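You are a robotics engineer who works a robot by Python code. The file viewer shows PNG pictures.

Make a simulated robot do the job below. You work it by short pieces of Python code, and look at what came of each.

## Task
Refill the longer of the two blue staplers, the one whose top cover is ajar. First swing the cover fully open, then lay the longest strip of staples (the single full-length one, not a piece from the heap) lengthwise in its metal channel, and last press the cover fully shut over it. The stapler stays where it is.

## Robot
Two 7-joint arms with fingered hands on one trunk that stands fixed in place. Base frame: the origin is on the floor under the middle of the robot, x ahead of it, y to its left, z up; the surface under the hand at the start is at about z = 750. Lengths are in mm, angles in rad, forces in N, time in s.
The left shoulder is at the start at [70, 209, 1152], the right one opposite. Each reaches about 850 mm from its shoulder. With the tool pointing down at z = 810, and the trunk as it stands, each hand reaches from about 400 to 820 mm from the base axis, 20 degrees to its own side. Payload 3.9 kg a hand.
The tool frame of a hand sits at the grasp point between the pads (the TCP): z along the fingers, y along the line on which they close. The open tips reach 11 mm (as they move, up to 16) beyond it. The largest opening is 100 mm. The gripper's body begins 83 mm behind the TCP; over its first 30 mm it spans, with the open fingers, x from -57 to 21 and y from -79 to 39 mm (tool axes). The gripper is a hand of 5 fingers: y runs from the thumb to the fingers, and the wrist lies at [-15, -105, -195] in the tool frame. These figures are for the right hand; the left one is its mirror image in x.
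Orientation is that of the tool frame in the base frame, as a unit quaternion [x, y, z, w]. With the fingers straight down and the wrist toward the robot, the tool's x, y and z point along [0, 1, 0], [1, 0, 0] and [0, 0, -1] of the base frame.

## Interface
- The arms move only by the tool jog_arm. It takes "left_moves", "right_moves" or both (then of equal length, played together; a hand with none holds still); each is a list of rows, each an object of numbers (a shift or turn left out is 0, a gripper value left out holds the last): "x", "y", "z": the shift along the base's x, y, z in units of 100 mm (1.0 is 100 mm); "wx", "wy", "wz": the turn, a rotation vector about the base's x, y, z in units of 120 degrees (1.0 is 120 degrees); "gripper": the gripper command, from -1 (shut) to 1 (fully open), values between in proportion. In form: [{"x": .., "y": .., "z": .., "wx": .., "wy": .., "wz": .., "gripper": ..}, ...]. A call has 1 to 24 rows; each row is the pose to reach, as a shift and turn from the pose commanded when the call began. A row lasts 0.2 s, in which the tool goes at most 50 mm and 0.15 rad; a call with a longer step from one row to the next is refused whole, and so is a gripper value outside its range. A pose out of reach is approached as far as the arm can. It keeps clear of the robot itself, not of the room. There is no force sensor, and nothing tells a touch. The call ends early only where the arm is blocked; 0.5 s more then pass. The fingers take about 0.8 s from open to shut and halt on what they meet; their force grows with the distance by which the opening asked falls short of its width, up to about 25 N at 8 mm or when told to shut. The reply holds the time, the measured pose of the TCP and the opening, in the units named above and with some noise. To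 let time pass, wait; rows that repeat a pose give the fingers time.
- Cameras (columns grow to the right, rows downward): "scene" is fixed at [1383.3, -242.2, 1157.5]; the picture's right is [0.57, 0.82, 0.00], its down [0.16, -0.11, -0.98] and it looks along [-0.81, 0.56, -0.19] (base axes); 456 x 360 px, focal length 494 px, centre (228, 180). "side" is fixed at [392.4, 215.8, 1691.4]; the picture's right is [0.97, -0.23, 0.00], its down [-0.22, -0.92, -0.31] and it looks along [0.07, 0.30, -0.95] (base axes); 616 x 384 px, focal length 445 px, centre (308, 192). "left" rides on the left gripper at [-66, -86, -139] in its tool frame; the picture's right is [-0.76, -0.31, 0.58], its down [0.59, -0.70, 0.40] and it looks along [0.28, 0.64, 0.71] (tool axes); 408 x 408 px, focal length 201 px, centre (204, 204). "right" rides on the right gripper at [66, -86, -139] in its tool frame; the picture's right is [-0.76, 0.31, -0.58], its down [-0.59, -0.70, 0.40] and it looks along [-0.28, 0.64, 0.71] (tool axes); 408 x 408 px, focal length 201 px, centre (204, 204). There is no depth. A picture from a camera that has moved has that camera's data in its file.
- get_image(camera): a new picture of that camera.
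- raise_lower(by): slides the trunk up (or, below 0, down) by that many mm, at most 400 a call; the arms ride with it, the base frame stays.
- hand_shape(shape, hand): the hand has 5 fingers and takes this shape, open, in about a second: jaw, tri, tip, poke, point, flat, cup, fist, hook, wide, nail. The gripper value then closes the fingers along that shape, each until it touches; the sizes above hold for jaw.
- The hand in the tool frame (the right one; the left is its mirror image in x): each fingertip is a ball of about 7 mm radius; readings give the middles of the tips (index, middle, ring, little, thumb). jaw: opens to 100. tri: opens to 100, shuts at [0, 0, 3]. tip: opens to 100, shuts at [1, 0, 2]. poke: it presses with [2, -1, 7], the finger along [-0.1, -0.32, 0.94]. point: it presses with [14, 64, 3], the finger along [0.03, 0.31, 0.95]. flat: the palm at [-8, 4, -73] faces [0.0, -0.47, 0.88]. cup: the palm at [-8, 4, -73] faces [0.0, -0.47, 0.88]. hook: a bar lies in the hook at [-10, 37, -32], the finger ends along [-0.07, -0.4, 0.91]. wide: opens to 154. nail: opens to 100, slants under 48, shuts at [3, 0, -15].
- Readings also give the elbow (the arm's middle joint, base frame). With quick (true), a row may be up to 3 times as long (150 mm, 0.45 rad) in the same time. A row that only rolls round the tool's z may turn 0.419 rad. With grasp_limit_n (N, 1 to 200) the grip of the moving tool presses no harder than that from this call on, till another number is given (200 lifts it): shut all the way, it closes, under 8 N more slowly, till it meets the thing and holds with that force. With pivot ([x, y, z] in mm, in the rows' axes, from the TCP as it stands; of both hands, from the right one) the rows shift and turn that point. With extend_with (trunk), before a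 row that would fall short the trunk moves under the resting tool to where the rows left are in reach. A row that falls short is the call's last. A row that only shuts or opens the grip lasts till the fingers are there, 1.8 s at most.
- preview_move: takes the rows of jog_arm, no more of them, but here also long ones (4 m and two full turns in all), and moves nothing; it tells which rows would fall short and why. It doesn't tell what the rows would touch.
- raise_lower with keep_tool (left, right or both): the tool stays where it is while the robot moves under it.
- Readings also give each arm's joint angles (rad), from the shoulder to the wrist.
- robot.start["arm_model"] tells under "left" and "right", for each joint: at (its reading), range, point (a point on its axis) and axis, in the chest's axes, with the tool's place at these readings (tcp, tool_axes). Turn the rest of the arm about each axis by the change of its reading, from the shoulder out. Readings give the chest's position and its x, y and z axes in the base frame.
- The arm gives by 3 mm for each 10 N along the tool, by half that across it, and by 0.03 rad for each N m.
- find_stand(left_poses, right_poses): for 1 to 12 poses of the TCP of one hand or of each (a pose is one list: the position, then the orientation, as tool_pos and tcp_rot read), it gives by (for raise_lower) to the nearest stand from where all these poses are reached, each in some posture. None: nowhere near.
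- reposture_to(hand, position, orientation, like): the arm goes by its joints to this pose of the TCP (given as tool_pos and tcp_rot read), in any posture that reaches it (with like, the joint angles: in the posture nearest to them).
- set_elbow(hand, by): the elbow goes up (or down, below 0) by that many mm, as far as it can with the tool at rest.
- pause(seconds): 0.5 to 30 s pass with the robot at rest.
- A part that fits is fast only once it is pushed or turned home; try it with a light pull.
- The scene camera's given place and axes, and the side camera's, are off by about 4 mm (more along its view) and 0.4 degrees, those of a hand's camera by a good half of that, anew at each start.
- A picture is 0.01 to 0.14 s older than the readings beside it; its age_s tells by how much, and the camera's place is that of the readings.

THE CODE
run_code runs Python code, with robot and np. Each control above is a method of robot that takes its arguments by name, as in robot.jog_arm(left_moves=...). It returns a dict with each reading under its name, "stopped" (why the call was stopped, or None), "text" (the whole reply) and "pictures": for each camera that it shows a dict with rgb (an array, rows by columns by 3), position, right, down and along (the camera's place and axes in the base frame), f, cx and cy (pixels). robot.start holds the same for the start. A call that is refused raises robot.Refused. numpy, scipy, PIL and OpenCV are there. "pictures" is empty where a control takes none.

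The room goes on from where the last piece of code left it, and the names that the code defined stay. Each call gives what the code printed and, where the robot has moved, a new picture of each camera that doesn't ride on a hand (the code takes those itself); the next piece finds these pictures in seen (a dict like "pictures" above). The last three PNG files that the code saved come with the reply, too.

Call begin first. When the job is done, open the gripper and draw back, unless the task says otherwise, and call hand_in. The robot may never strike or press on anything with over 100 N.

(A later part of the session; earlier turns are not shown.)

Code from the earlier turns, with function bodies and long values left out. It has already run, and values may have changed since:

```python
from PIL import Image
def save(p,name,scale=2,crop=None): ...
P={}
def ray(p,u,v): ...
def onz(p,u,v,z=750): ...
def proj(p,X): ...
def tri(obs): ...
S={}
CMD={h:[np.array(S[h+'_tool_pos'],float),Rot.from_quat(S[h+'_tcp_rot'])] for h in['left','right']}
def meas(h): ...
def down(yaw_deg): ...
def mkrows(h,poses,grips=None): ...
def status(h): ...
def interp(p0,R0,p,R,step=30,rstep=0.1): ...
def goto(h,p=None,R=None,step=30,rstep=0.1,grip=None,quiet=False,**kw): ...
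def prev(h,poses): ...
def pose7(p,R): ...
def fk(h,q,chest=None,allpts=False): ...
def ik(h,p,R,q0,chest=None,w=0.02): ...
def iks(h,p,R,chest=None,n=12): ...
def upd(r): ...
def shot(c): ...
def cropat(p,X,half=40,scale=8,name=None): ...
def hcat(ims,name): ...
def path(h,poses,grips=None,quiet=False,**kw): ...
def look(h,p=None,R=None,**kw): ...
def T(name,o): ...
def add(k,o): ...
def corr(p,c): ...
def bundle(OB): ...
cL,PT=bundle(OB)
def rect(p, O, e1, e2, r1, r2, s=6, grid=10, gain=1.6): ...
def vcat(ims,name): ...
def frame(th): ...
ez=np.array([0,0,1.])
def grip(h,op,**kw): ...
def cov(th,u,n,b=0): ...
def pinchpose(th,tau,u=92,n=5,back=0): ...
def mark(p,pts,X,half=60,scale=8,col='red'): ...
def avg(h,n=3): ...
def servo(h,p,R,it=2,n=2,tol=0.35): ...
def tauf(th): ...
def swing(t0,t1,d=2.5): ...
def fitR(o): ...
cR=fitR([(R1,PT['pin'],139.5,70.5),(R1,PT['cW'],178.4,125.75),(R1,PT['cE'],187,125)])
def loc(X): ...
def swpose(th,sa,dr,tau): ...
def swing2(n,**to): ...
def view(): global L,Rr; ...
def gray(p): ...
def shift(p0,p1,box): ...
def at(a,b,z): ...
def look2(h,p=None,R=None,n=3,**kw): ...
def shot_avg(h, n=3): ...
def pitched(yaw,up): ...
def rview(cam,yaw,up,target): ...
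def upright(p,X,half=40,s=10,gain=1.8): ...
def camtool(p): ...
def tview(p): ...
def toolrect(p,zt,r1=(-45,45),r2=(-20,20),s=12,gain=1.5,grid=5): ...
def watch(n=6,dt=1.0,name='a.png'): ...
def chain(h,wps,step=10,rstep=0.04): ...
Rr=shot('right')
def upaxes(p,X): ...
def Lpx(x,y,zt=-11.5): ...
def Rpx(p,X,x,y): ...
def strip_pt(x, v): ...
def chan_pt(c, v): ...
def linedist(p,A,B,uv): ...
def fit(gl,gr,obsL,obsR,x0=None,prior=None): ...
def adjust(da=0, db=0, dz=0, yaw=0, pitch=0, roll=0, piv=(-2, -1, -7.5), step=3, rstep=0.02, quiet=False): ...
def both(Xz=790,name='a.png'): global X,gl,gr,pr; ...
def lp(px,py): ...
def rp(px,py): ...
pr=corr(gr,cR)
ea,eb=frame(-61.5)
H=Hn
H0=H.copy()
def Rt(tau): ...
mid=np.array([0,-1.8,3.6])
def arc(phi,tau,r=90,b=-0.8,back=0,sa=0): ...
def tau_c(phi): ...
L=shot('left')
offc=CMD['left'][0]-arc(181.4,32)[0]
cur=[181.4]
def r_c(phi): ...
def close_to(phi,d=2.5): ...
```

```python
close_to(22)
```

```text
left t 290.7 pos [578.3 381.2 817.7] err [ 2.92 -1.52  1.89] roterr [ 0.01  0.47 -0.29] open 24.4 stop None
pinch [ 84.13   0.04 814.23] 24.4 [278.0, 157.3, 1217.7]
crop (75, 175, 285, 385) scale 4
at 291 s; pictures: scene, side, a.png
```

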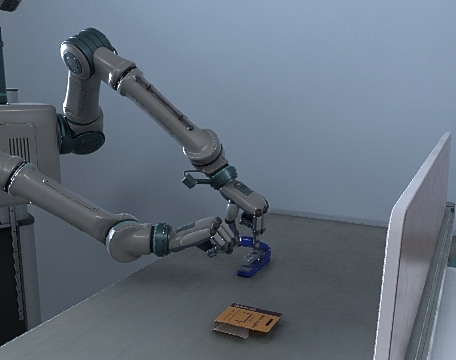

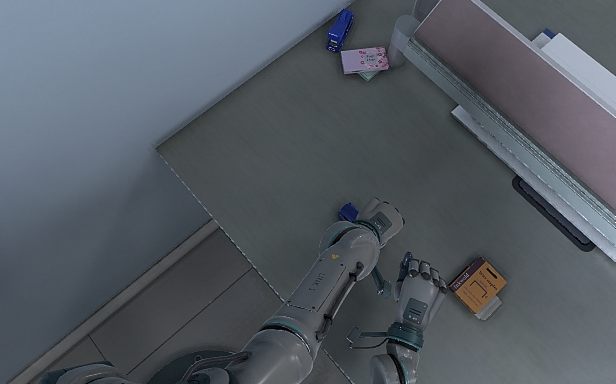

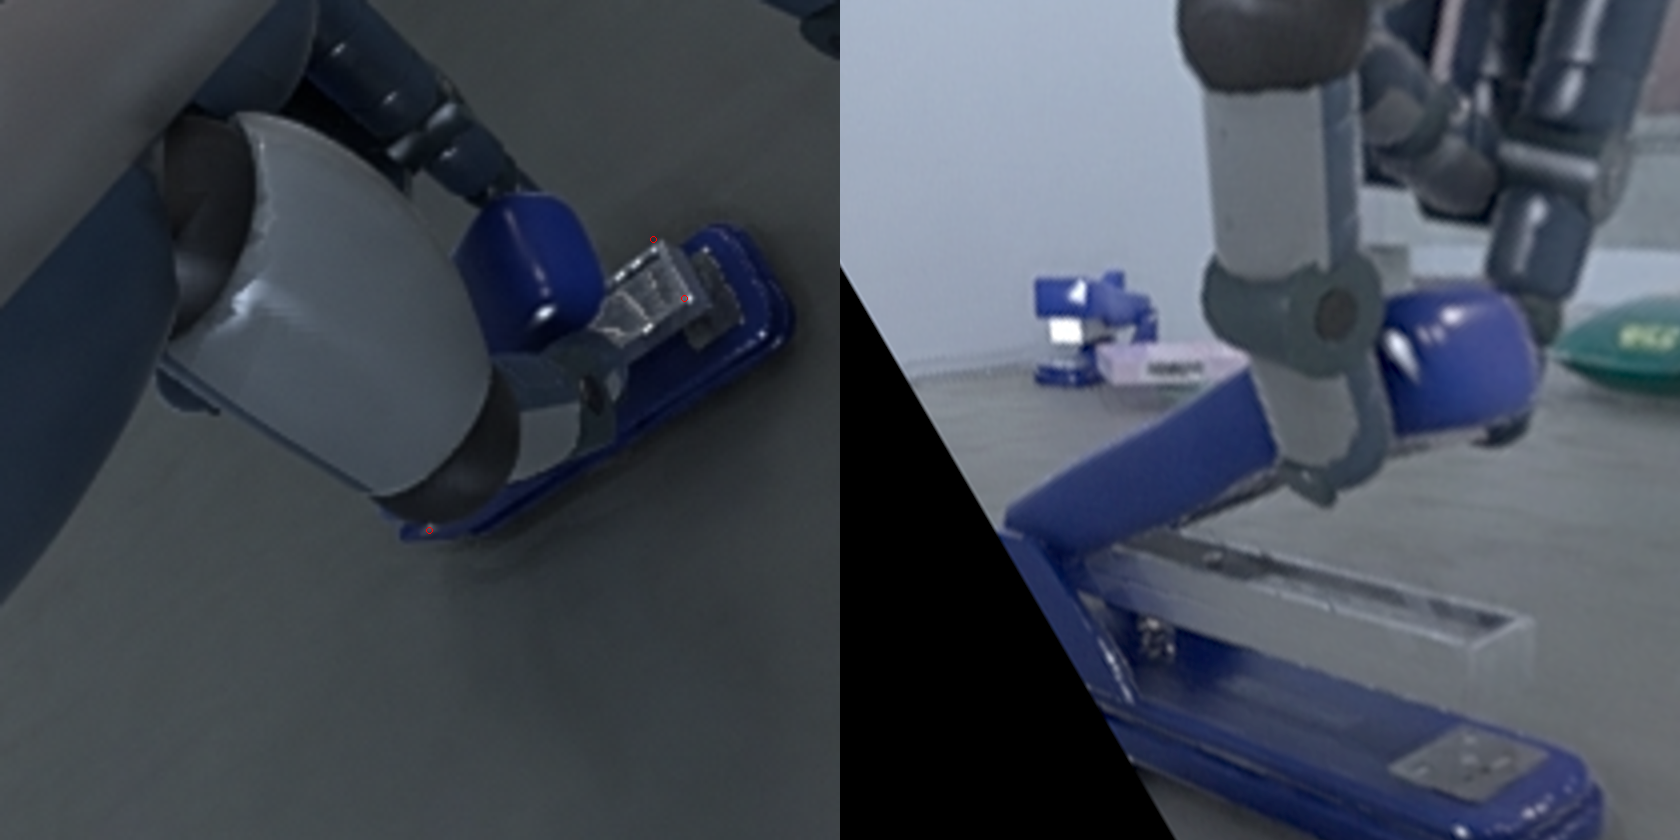

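```python
goto('left',CMD['left'][0]-4*ea,step=1.5)
path('left',[tuple(CMD['left'])]*4,[-0.4,-0.3,-0.15,0.0])
goto('left',CMD['left'][0]+[0,0,55],step=12)
upd(robot.hand_shape(shape='poke',hand='left'));print(S['left_fingertips'],S['left_opening'])
PK=np.array([-2,-1,7.])
def poke(a,b,z): R=Rt(0);return at(a,b,z)-R.apply(PK)-[1.8,-1.2,1.5],R
goto('left',*poke(80,0,850),step=12)
def sidev(name='a.png',s=10):
    upd(robot.pause(seconds=0.5));global Rr,L
    Rr=shot('right');L=shot('left');pr=corr(Rr,cR);Xc=at(55,0,795);e1,e2=upaxes(pr,Xc)
    im=rect(pr,Xc,e1,e2,(-65,60),(-55,50),s,grid=10,gain=1.5)
    if name: im.save(name)
    p_,R_=meas('left');print('tip',loc(p_+R_.apply(PK)),S['left_fingertips'][0]);return im
sidev();rect(corr(L,cL),at(0,0,822),ea,eb,(0,130),(-35,35),8).save('b.png')
```

```text
left t 292.1 pos [575.  384.3 816.6] err [ 1.53 -1.94  0.79] roterr [ 0.01  0.47 -0.29] open 24.4 stop None
left t 293.8 pos [575.  384.6 816.6] err [ 1.53 -1.64  0.79] roterr [ 0.01  0.47 -0.29] open 49.2 stop None
left t 295.4 pos [574.2 386.4 873.7] err [0.73 0.16 2.89] roterr [ 0.05  0.31 -0.3 ] open 49.8 stop None
[[-2.7, 3.0, 1.2], [9.2, -9.5, -28.2], [25.3, -13.1, -32.8], [36.6, -12.7, -39.5], [-10.0, 0.8, -37.0]] 0.2
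left t 297.9 pos [574.  387.  857.1] err [ 1.45 -0.78  1.6 ] roterr [ 0.31  0.08 -0.25] open 0.2 stop None
tip [ 79.25  -0.01 850.29] [-2.5, 1.8, 0.5]
at 298 s; pictures: scene, side, a.png, b.png
```

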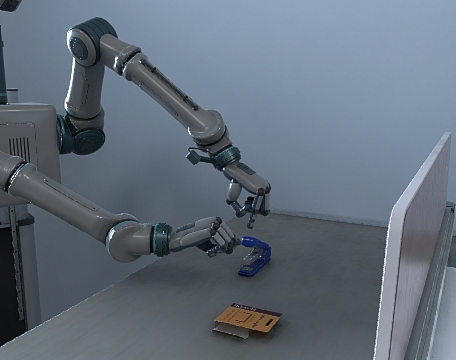

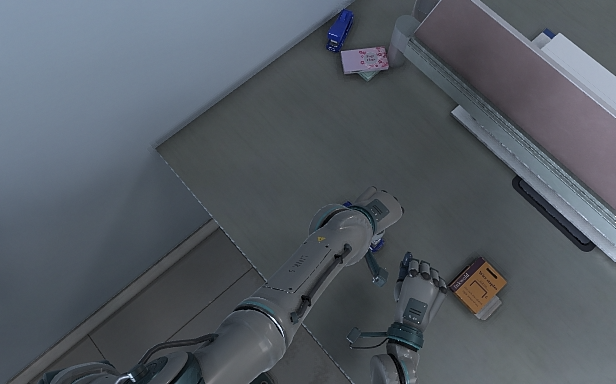

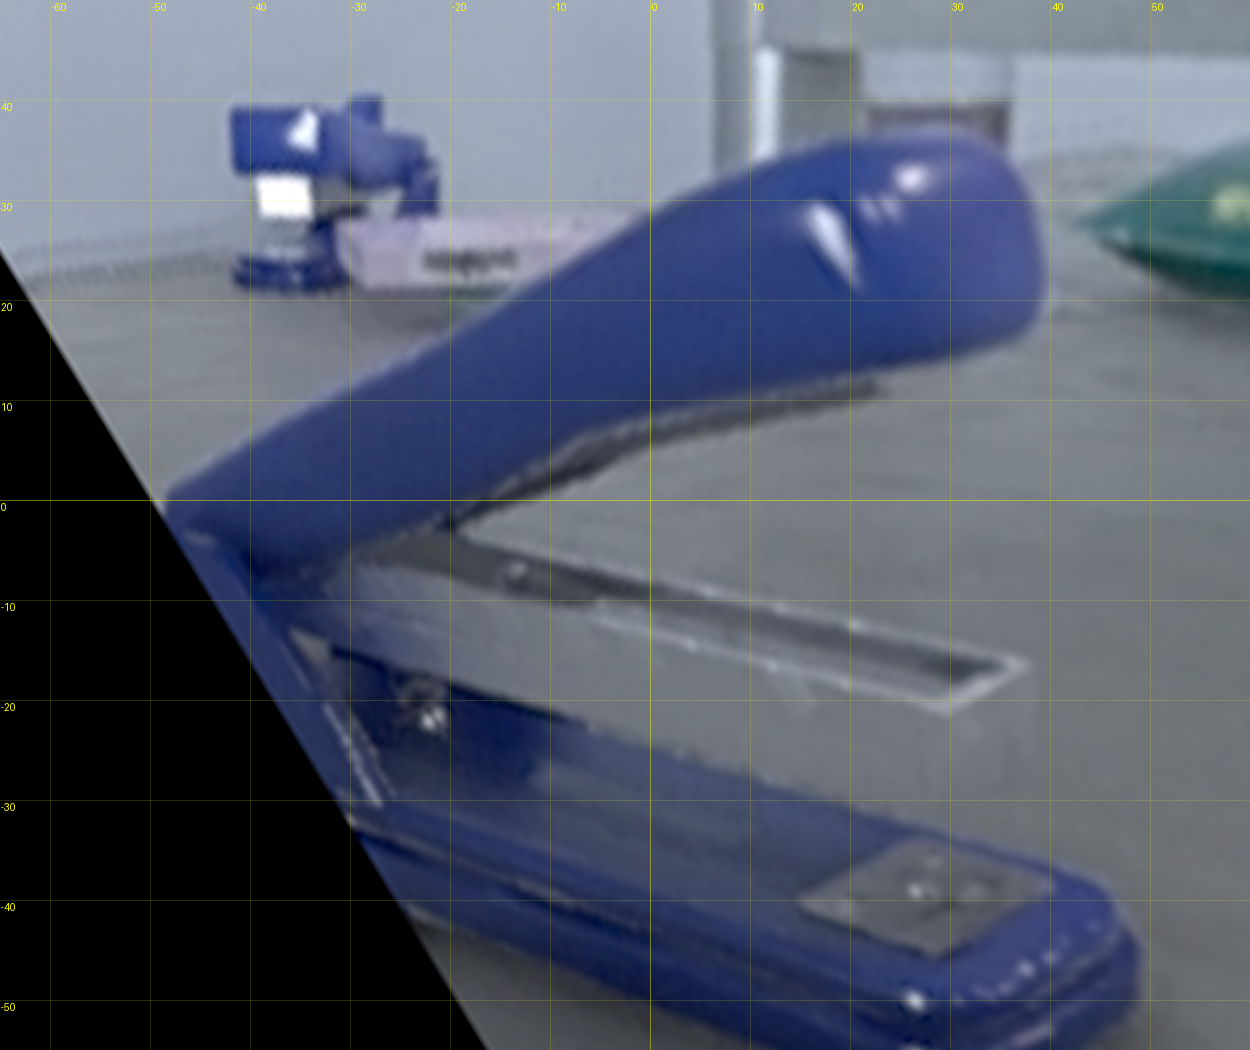

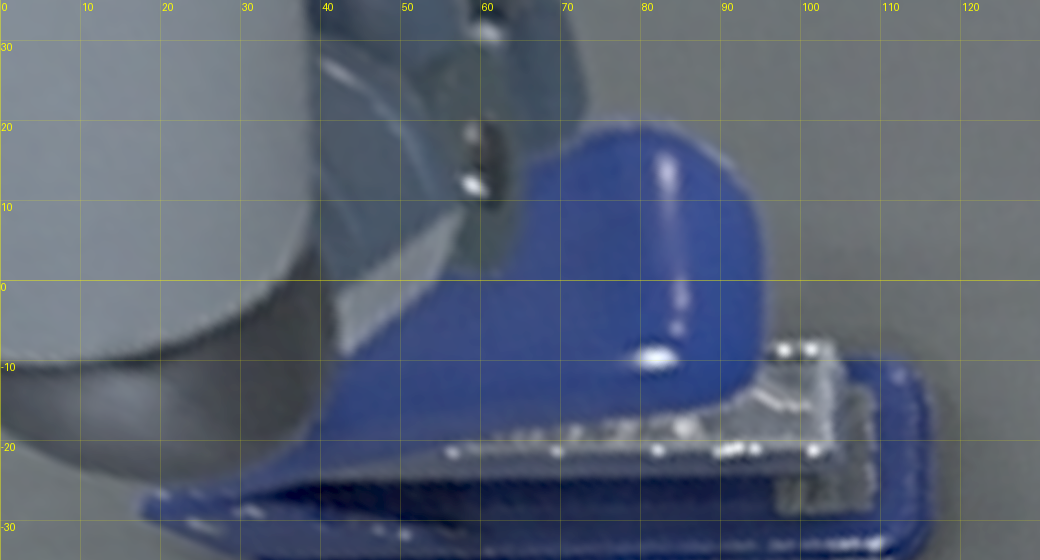

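```python
PK=np.array([-2.3,1,7.5])
goto('left',*poke(73,0,834),step=6)
goto('left',*poke(79,0,814),step=2.5);i1=sidev(None,6)
goto('left',*poke(80.5,0,808),step=1.5);i2=sidev(None,6)
hcat([i1,i2],'a.png')
```

```text
left t 299.4 pos [569.7 392.2 840.7] err [ 2.39 -1.04  0.7 ] roterr [ 0.31  0.08 -0.09] open 0.2 stop None
left t 301.6 pos [571.5 386.2 822. ] err [ 1.33 -1.77  2.  ] roterr [ 0.31  0.08 -0.09] open 0.2 stop None
tip [ 79.08  -0.14 814.39] [-2.5, 1.8, 0.5]
left t 303.3 pos [572.8 383.9 815.1] err [ 1.91 -2.75  1.1 ] roterr [ 0.31  0.08 -0.09] open 0.2 stop None
tip [ 81.74  -0.68 807.69] [-2.5, 1.8, 0.5]
at 304 s; pictures: scene, side, a.png
```

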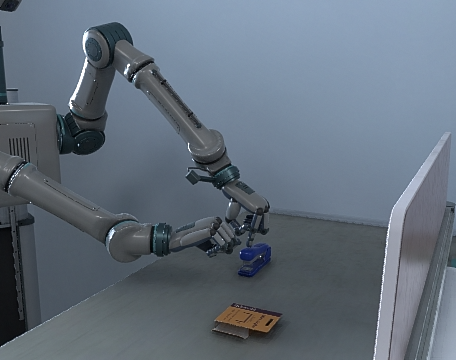

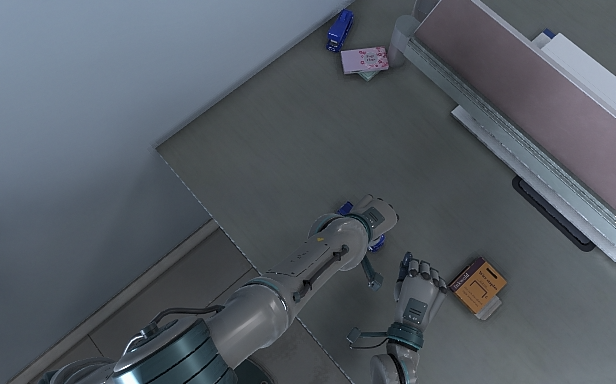

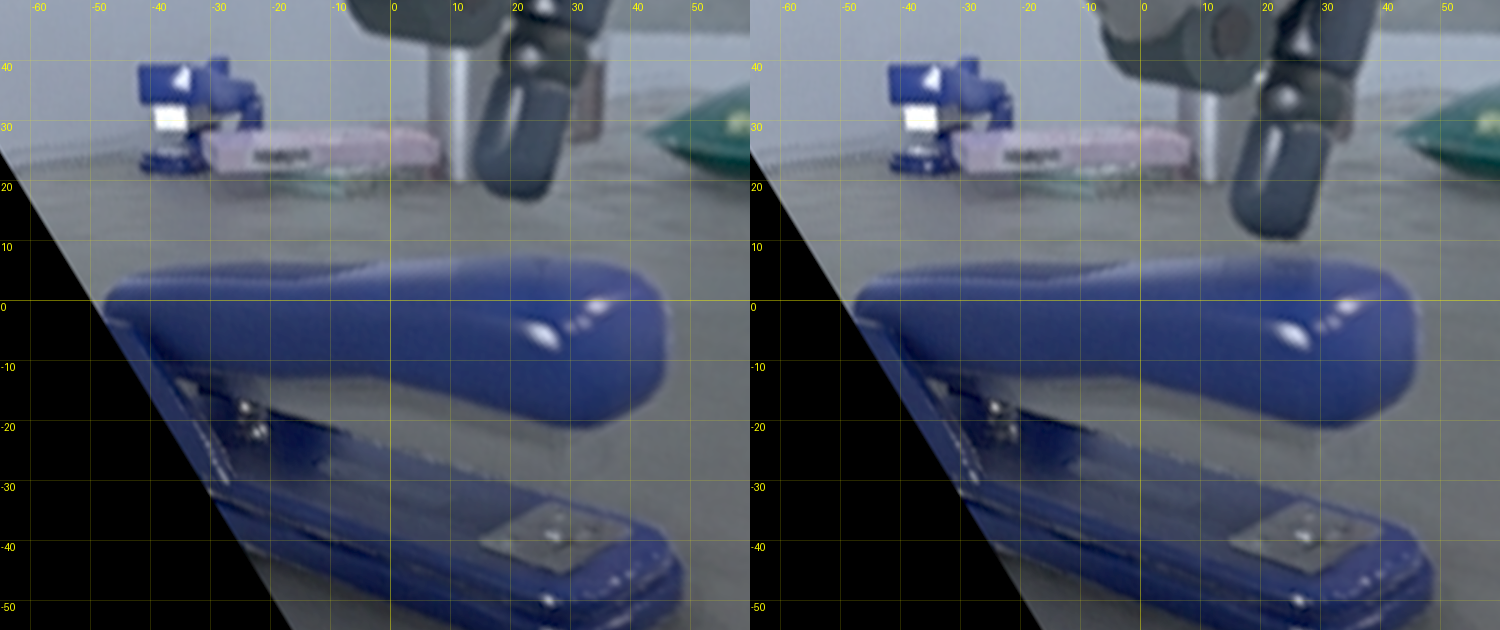

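```python
ims=[];r0=Rr
bx=[int(v) for v in np.r_[proj(pr,at(100,-14,785))-[14,14],proj(pr,at(100,-14,785))+[14,14]]]
for z in (804,802,800.5,799):
    goto('left',*poke(81,0,z),step=1.5,quiet=True);ims.append(sidev(None,6));print(z,shift(r0,Rr,bx))
hcat(ims[:2],'a.png');hcat(ims[2:],'b.png')
```

```text
tip [ 81.23   0.29 803.49] [-2.5, 1.8, 0.5]
804 (array([-1.  ,  2.25]), 0.9739124774932861)
tip [ 80.69  -0.32 802.59] [-2.7, 1.8, 0.2]
802 (array([-2.25,  4.  ]), 0.9578364491462708)
tip [ 81.11   0.02 800.79] [-3.5, 0.9, 0.8]
800.5 (array([-3.75,  5.5 ]), 0.9429202675819397)
tip [ 81.05  -0.29 799.29] [-2.9, 1.9, -0.2]
799 (array([-4.75,  6.5 ]), 0.9069453477859497)
at 309 s; pictures: scene, side, a.png, b.png
```

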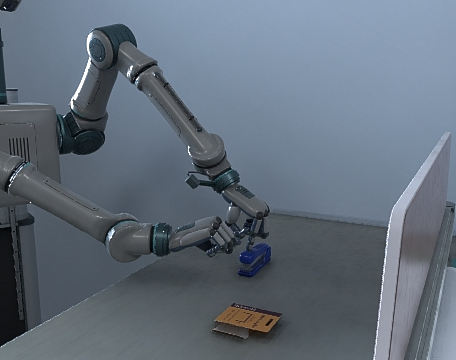

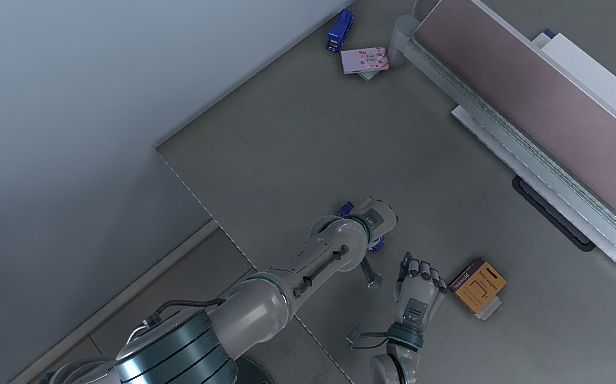

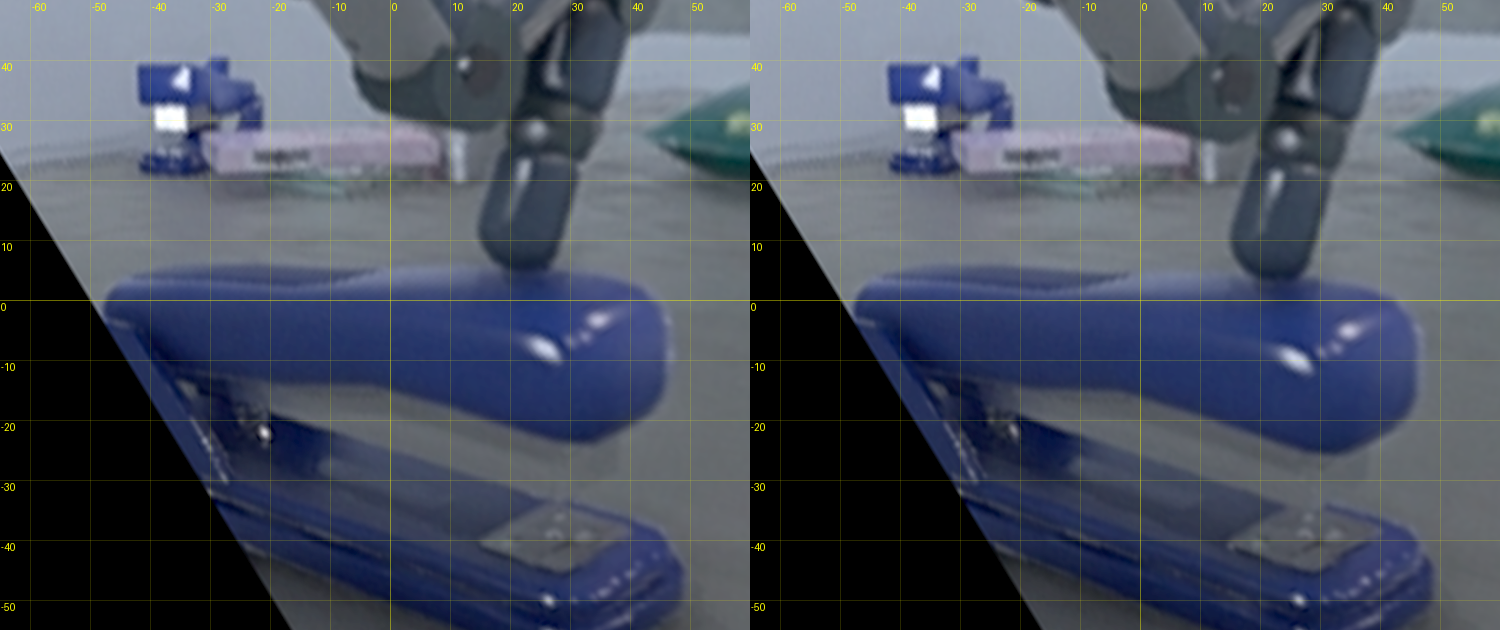

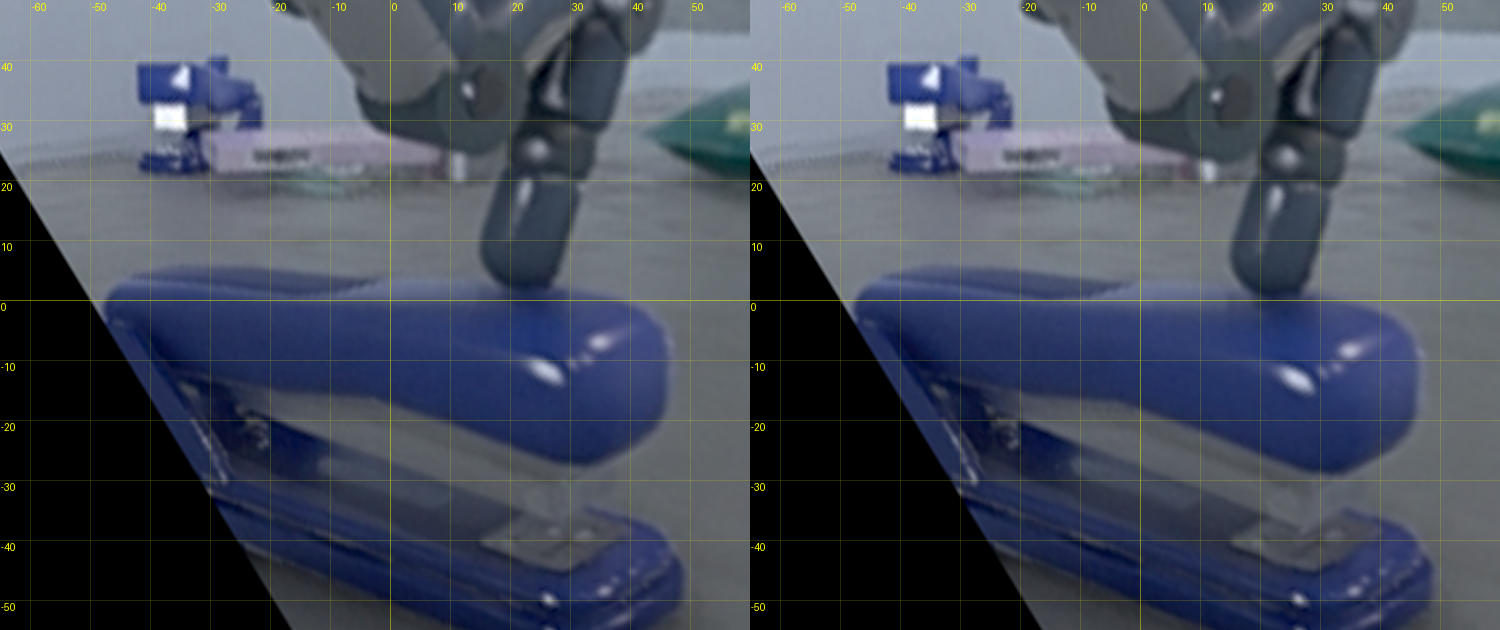

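```python
goto('left',*poke(80,0,812),step=1.5,quiet=True)
goto('left',*poke(80,0,860),step=10)
upd(robot.pause(seconds=2))
im=sidev('a.png',10);print(shift(r0,Rr,bx))
goto('left',at(20,-60,860),Rt(0),quiet=True)
K1=look2('left',at(-10,-90,790),n=1)
rect(corr(K1,cL),H0-14*eb,ea,ez,(-25,125),(-10,85),8,gain=2).save('b.png')
```

```text
left t 312.8 pos [572.8 386.  866.7] err [ 2.15 -1.09  0.7 ] roterr [ 0.41  0.02 -0.09] open 0.2 stop None
tip [ 79.86   0.46 858.79] [-2.9, 1.9, -0.2]
(array([0., 0.]), 0.9971812963485718)
left t 317.5 pos [455.6 419.8 792.8] err [ 3.21 -0.7   2.8 ] roterr [ 0.41  0.02 -0.25] open 0.2 stop None
at 318 s; pictures: scene, side, a.png, b.png
```

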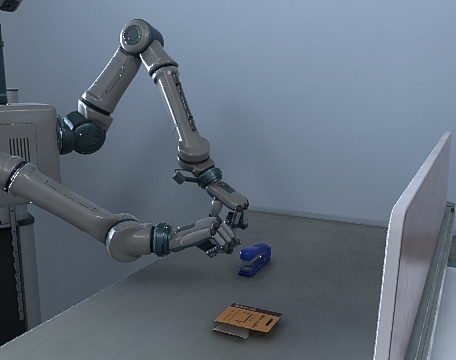

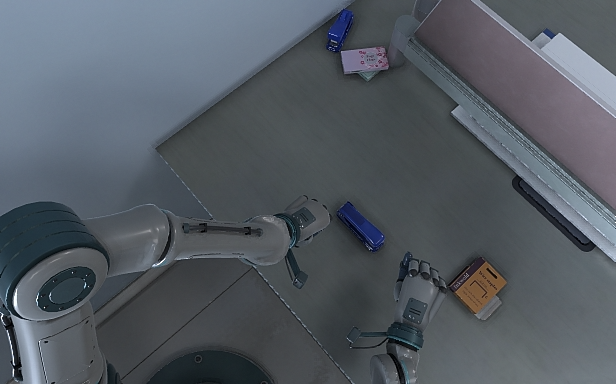

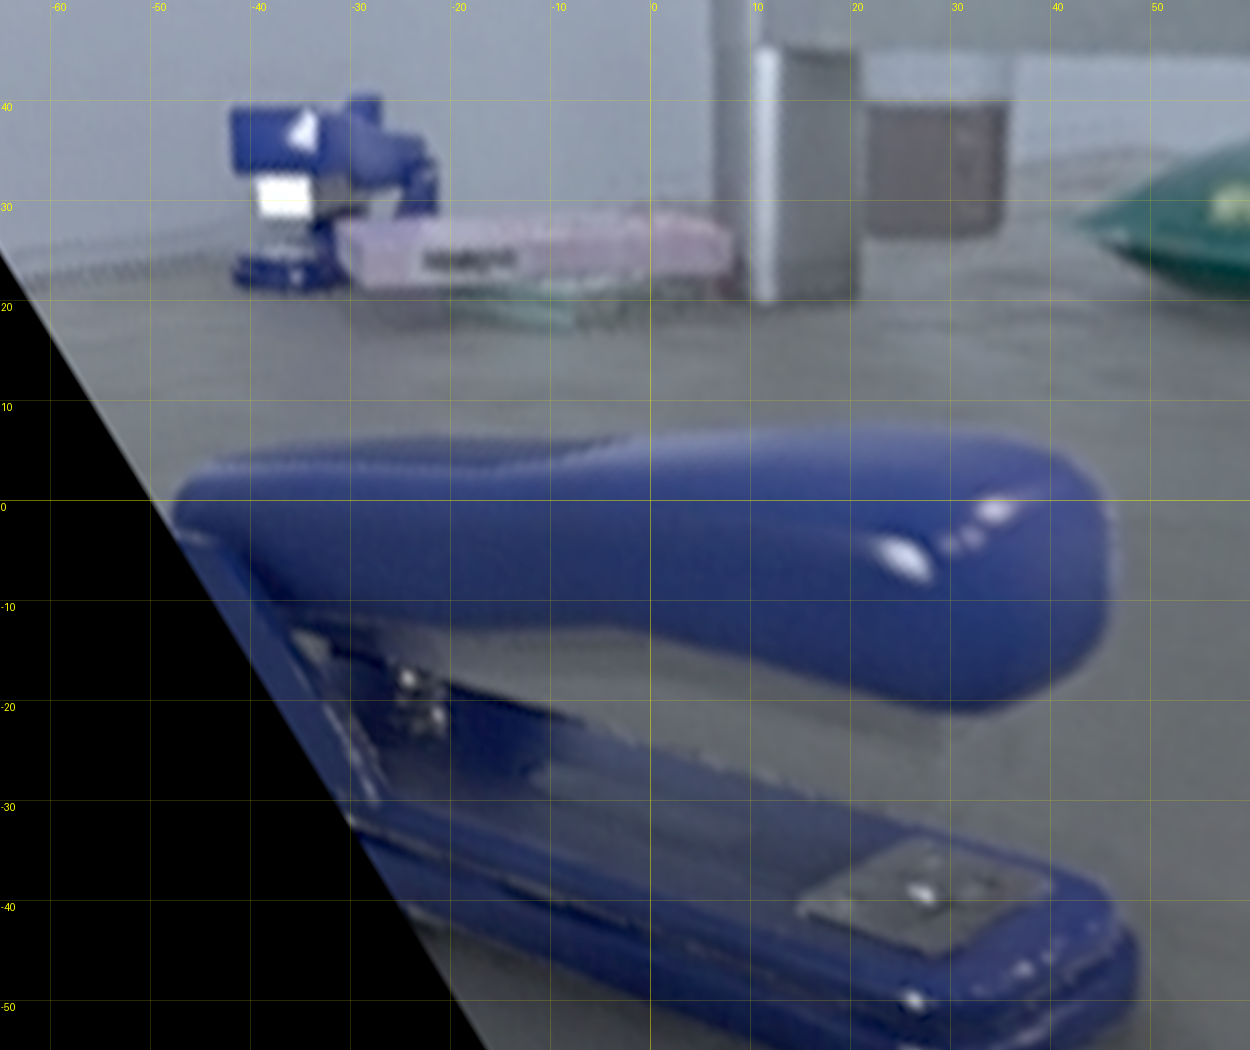

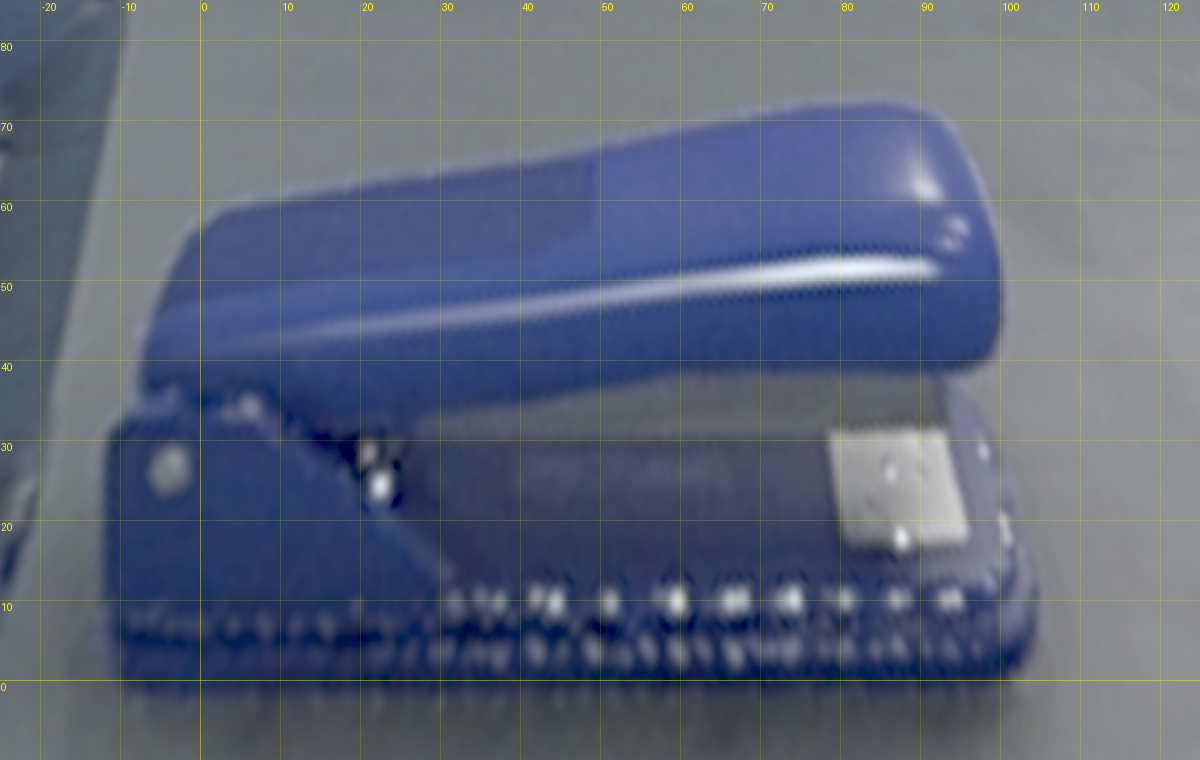

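```python
goto('left',[410,480,940],step=25)
goto('right',[580,220,900],pitched(55,40));goto('right',[500,100,950],down(45))
upd(robot.hand_shape(shape='jaw',hand='left'));upd(robot.hand_shape(shape='jaw',hand='right'))
upd(robot.pause(seconds=2));print(S['left_opening'],S['right_opening'])
sd=shot('side');sc=shot('scene')
def cr(p,box,s): return Image.fromarray(np.asarray(p['rgb']).astype(np.uint8)).crop(box).resize(((box[2]-box[0])*s,(box[3]-box[1])*s),Image.BICUBIC)
hcat([cr(P['side'],(290,0,530,330),3),cr(sd,(290,0,530,330),3)],'a.png')
hcat([cr(P['scene'],(205,205,350,345),5),cr(sc,(205,205,350,345),5)],'b.png')
```

```text
left t 319.8 pos [411.1 479.  941.4] err [ 1.1 -1.   1.4] roterr [ 0.26 -0.02 -0.09] open 0.2 stop None
right t 321.2 pos [580.6 218.9 899.2] err [ 0.6 -1.1 -0.8] roterr [ 0.02 -0.24  0.22] open 0.0 stop None
right t 323.2 pos [499.   98.8 949. ] err [-1.  -1.2 -1. ] roterr [ 0.11 -0.04 -0.28] open 0.0 stop None
99.8 99.3
at 327 s; pictures: scene, side, a.png, b.png
```

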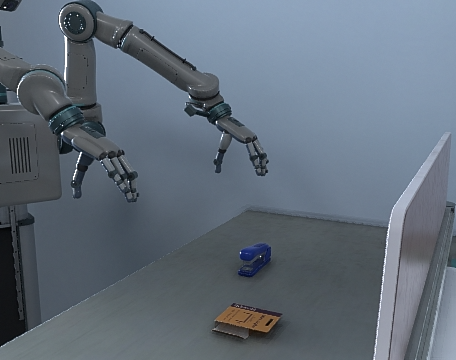

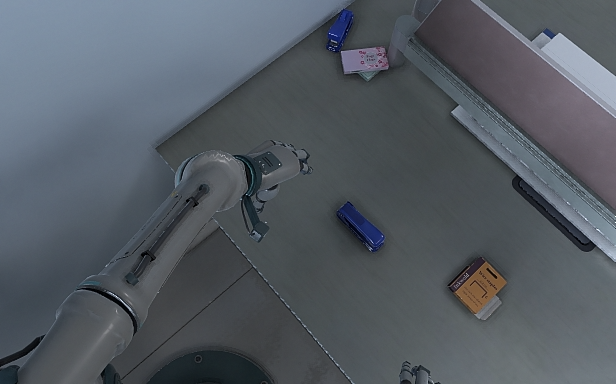

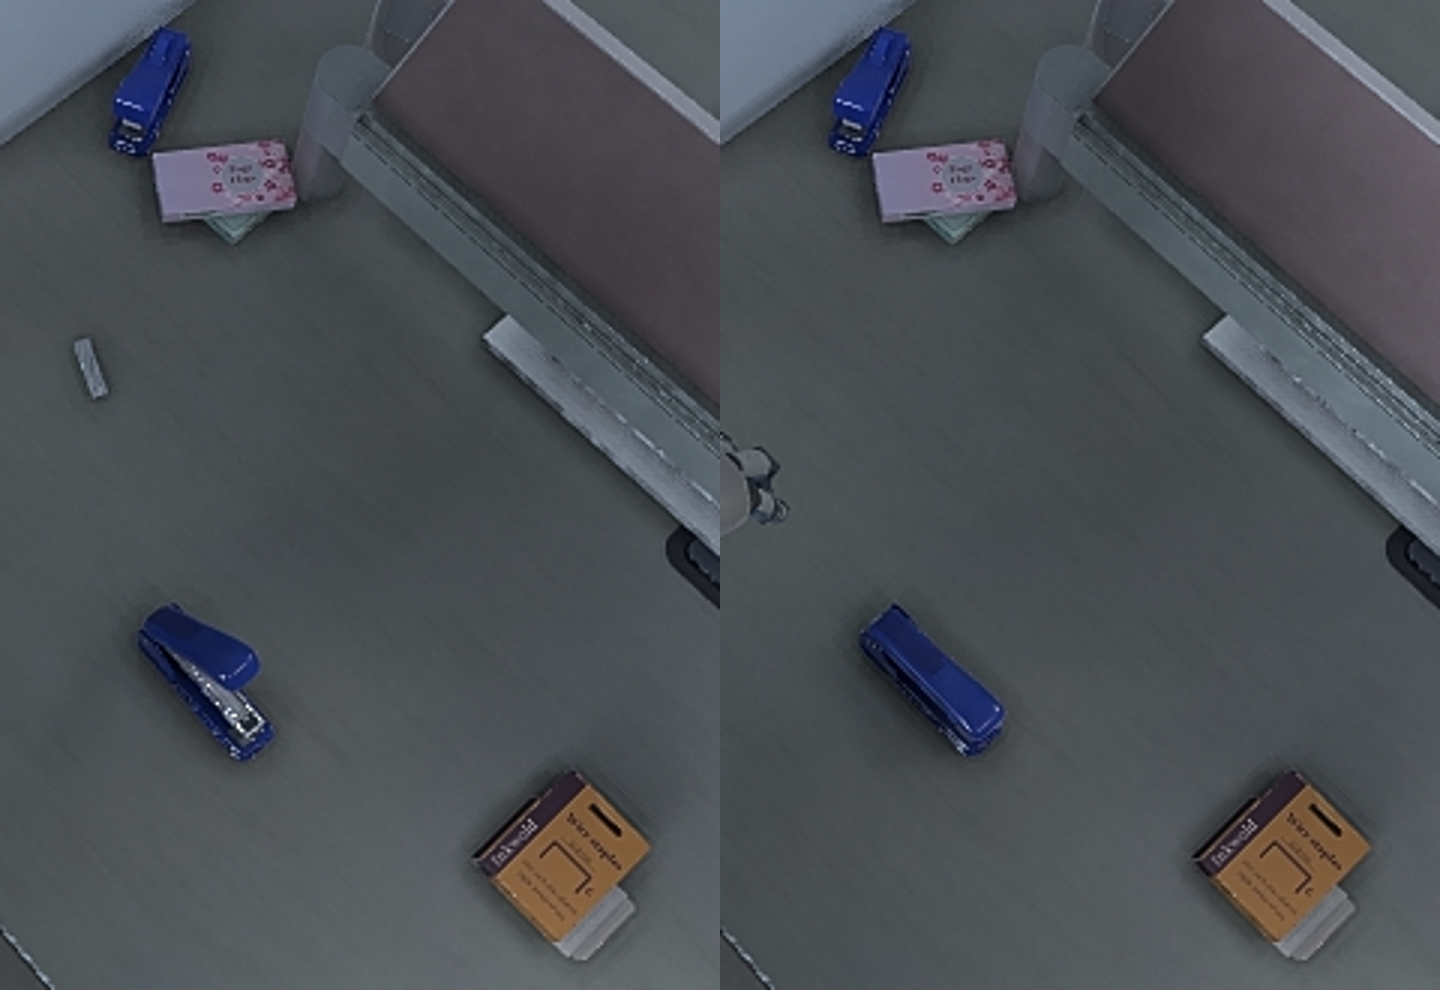

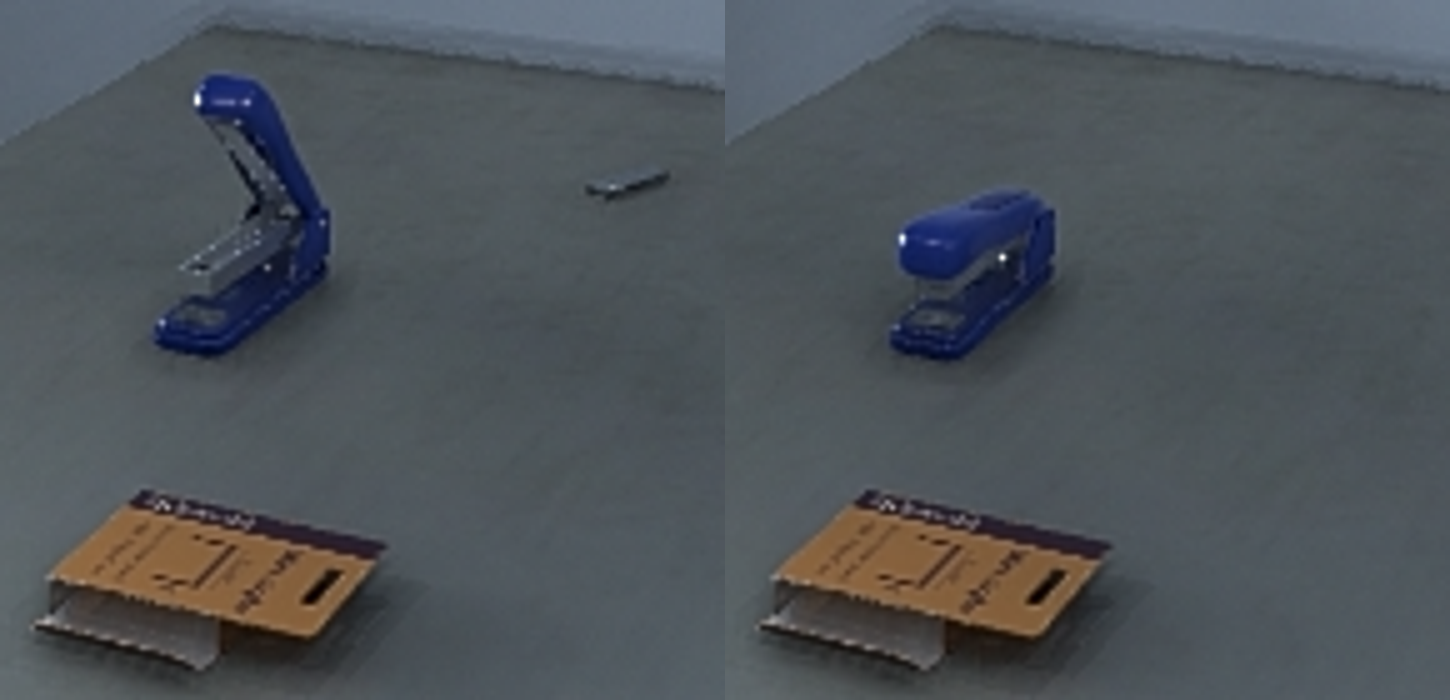

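Request:
hand_in()

```text
Handed in.
```

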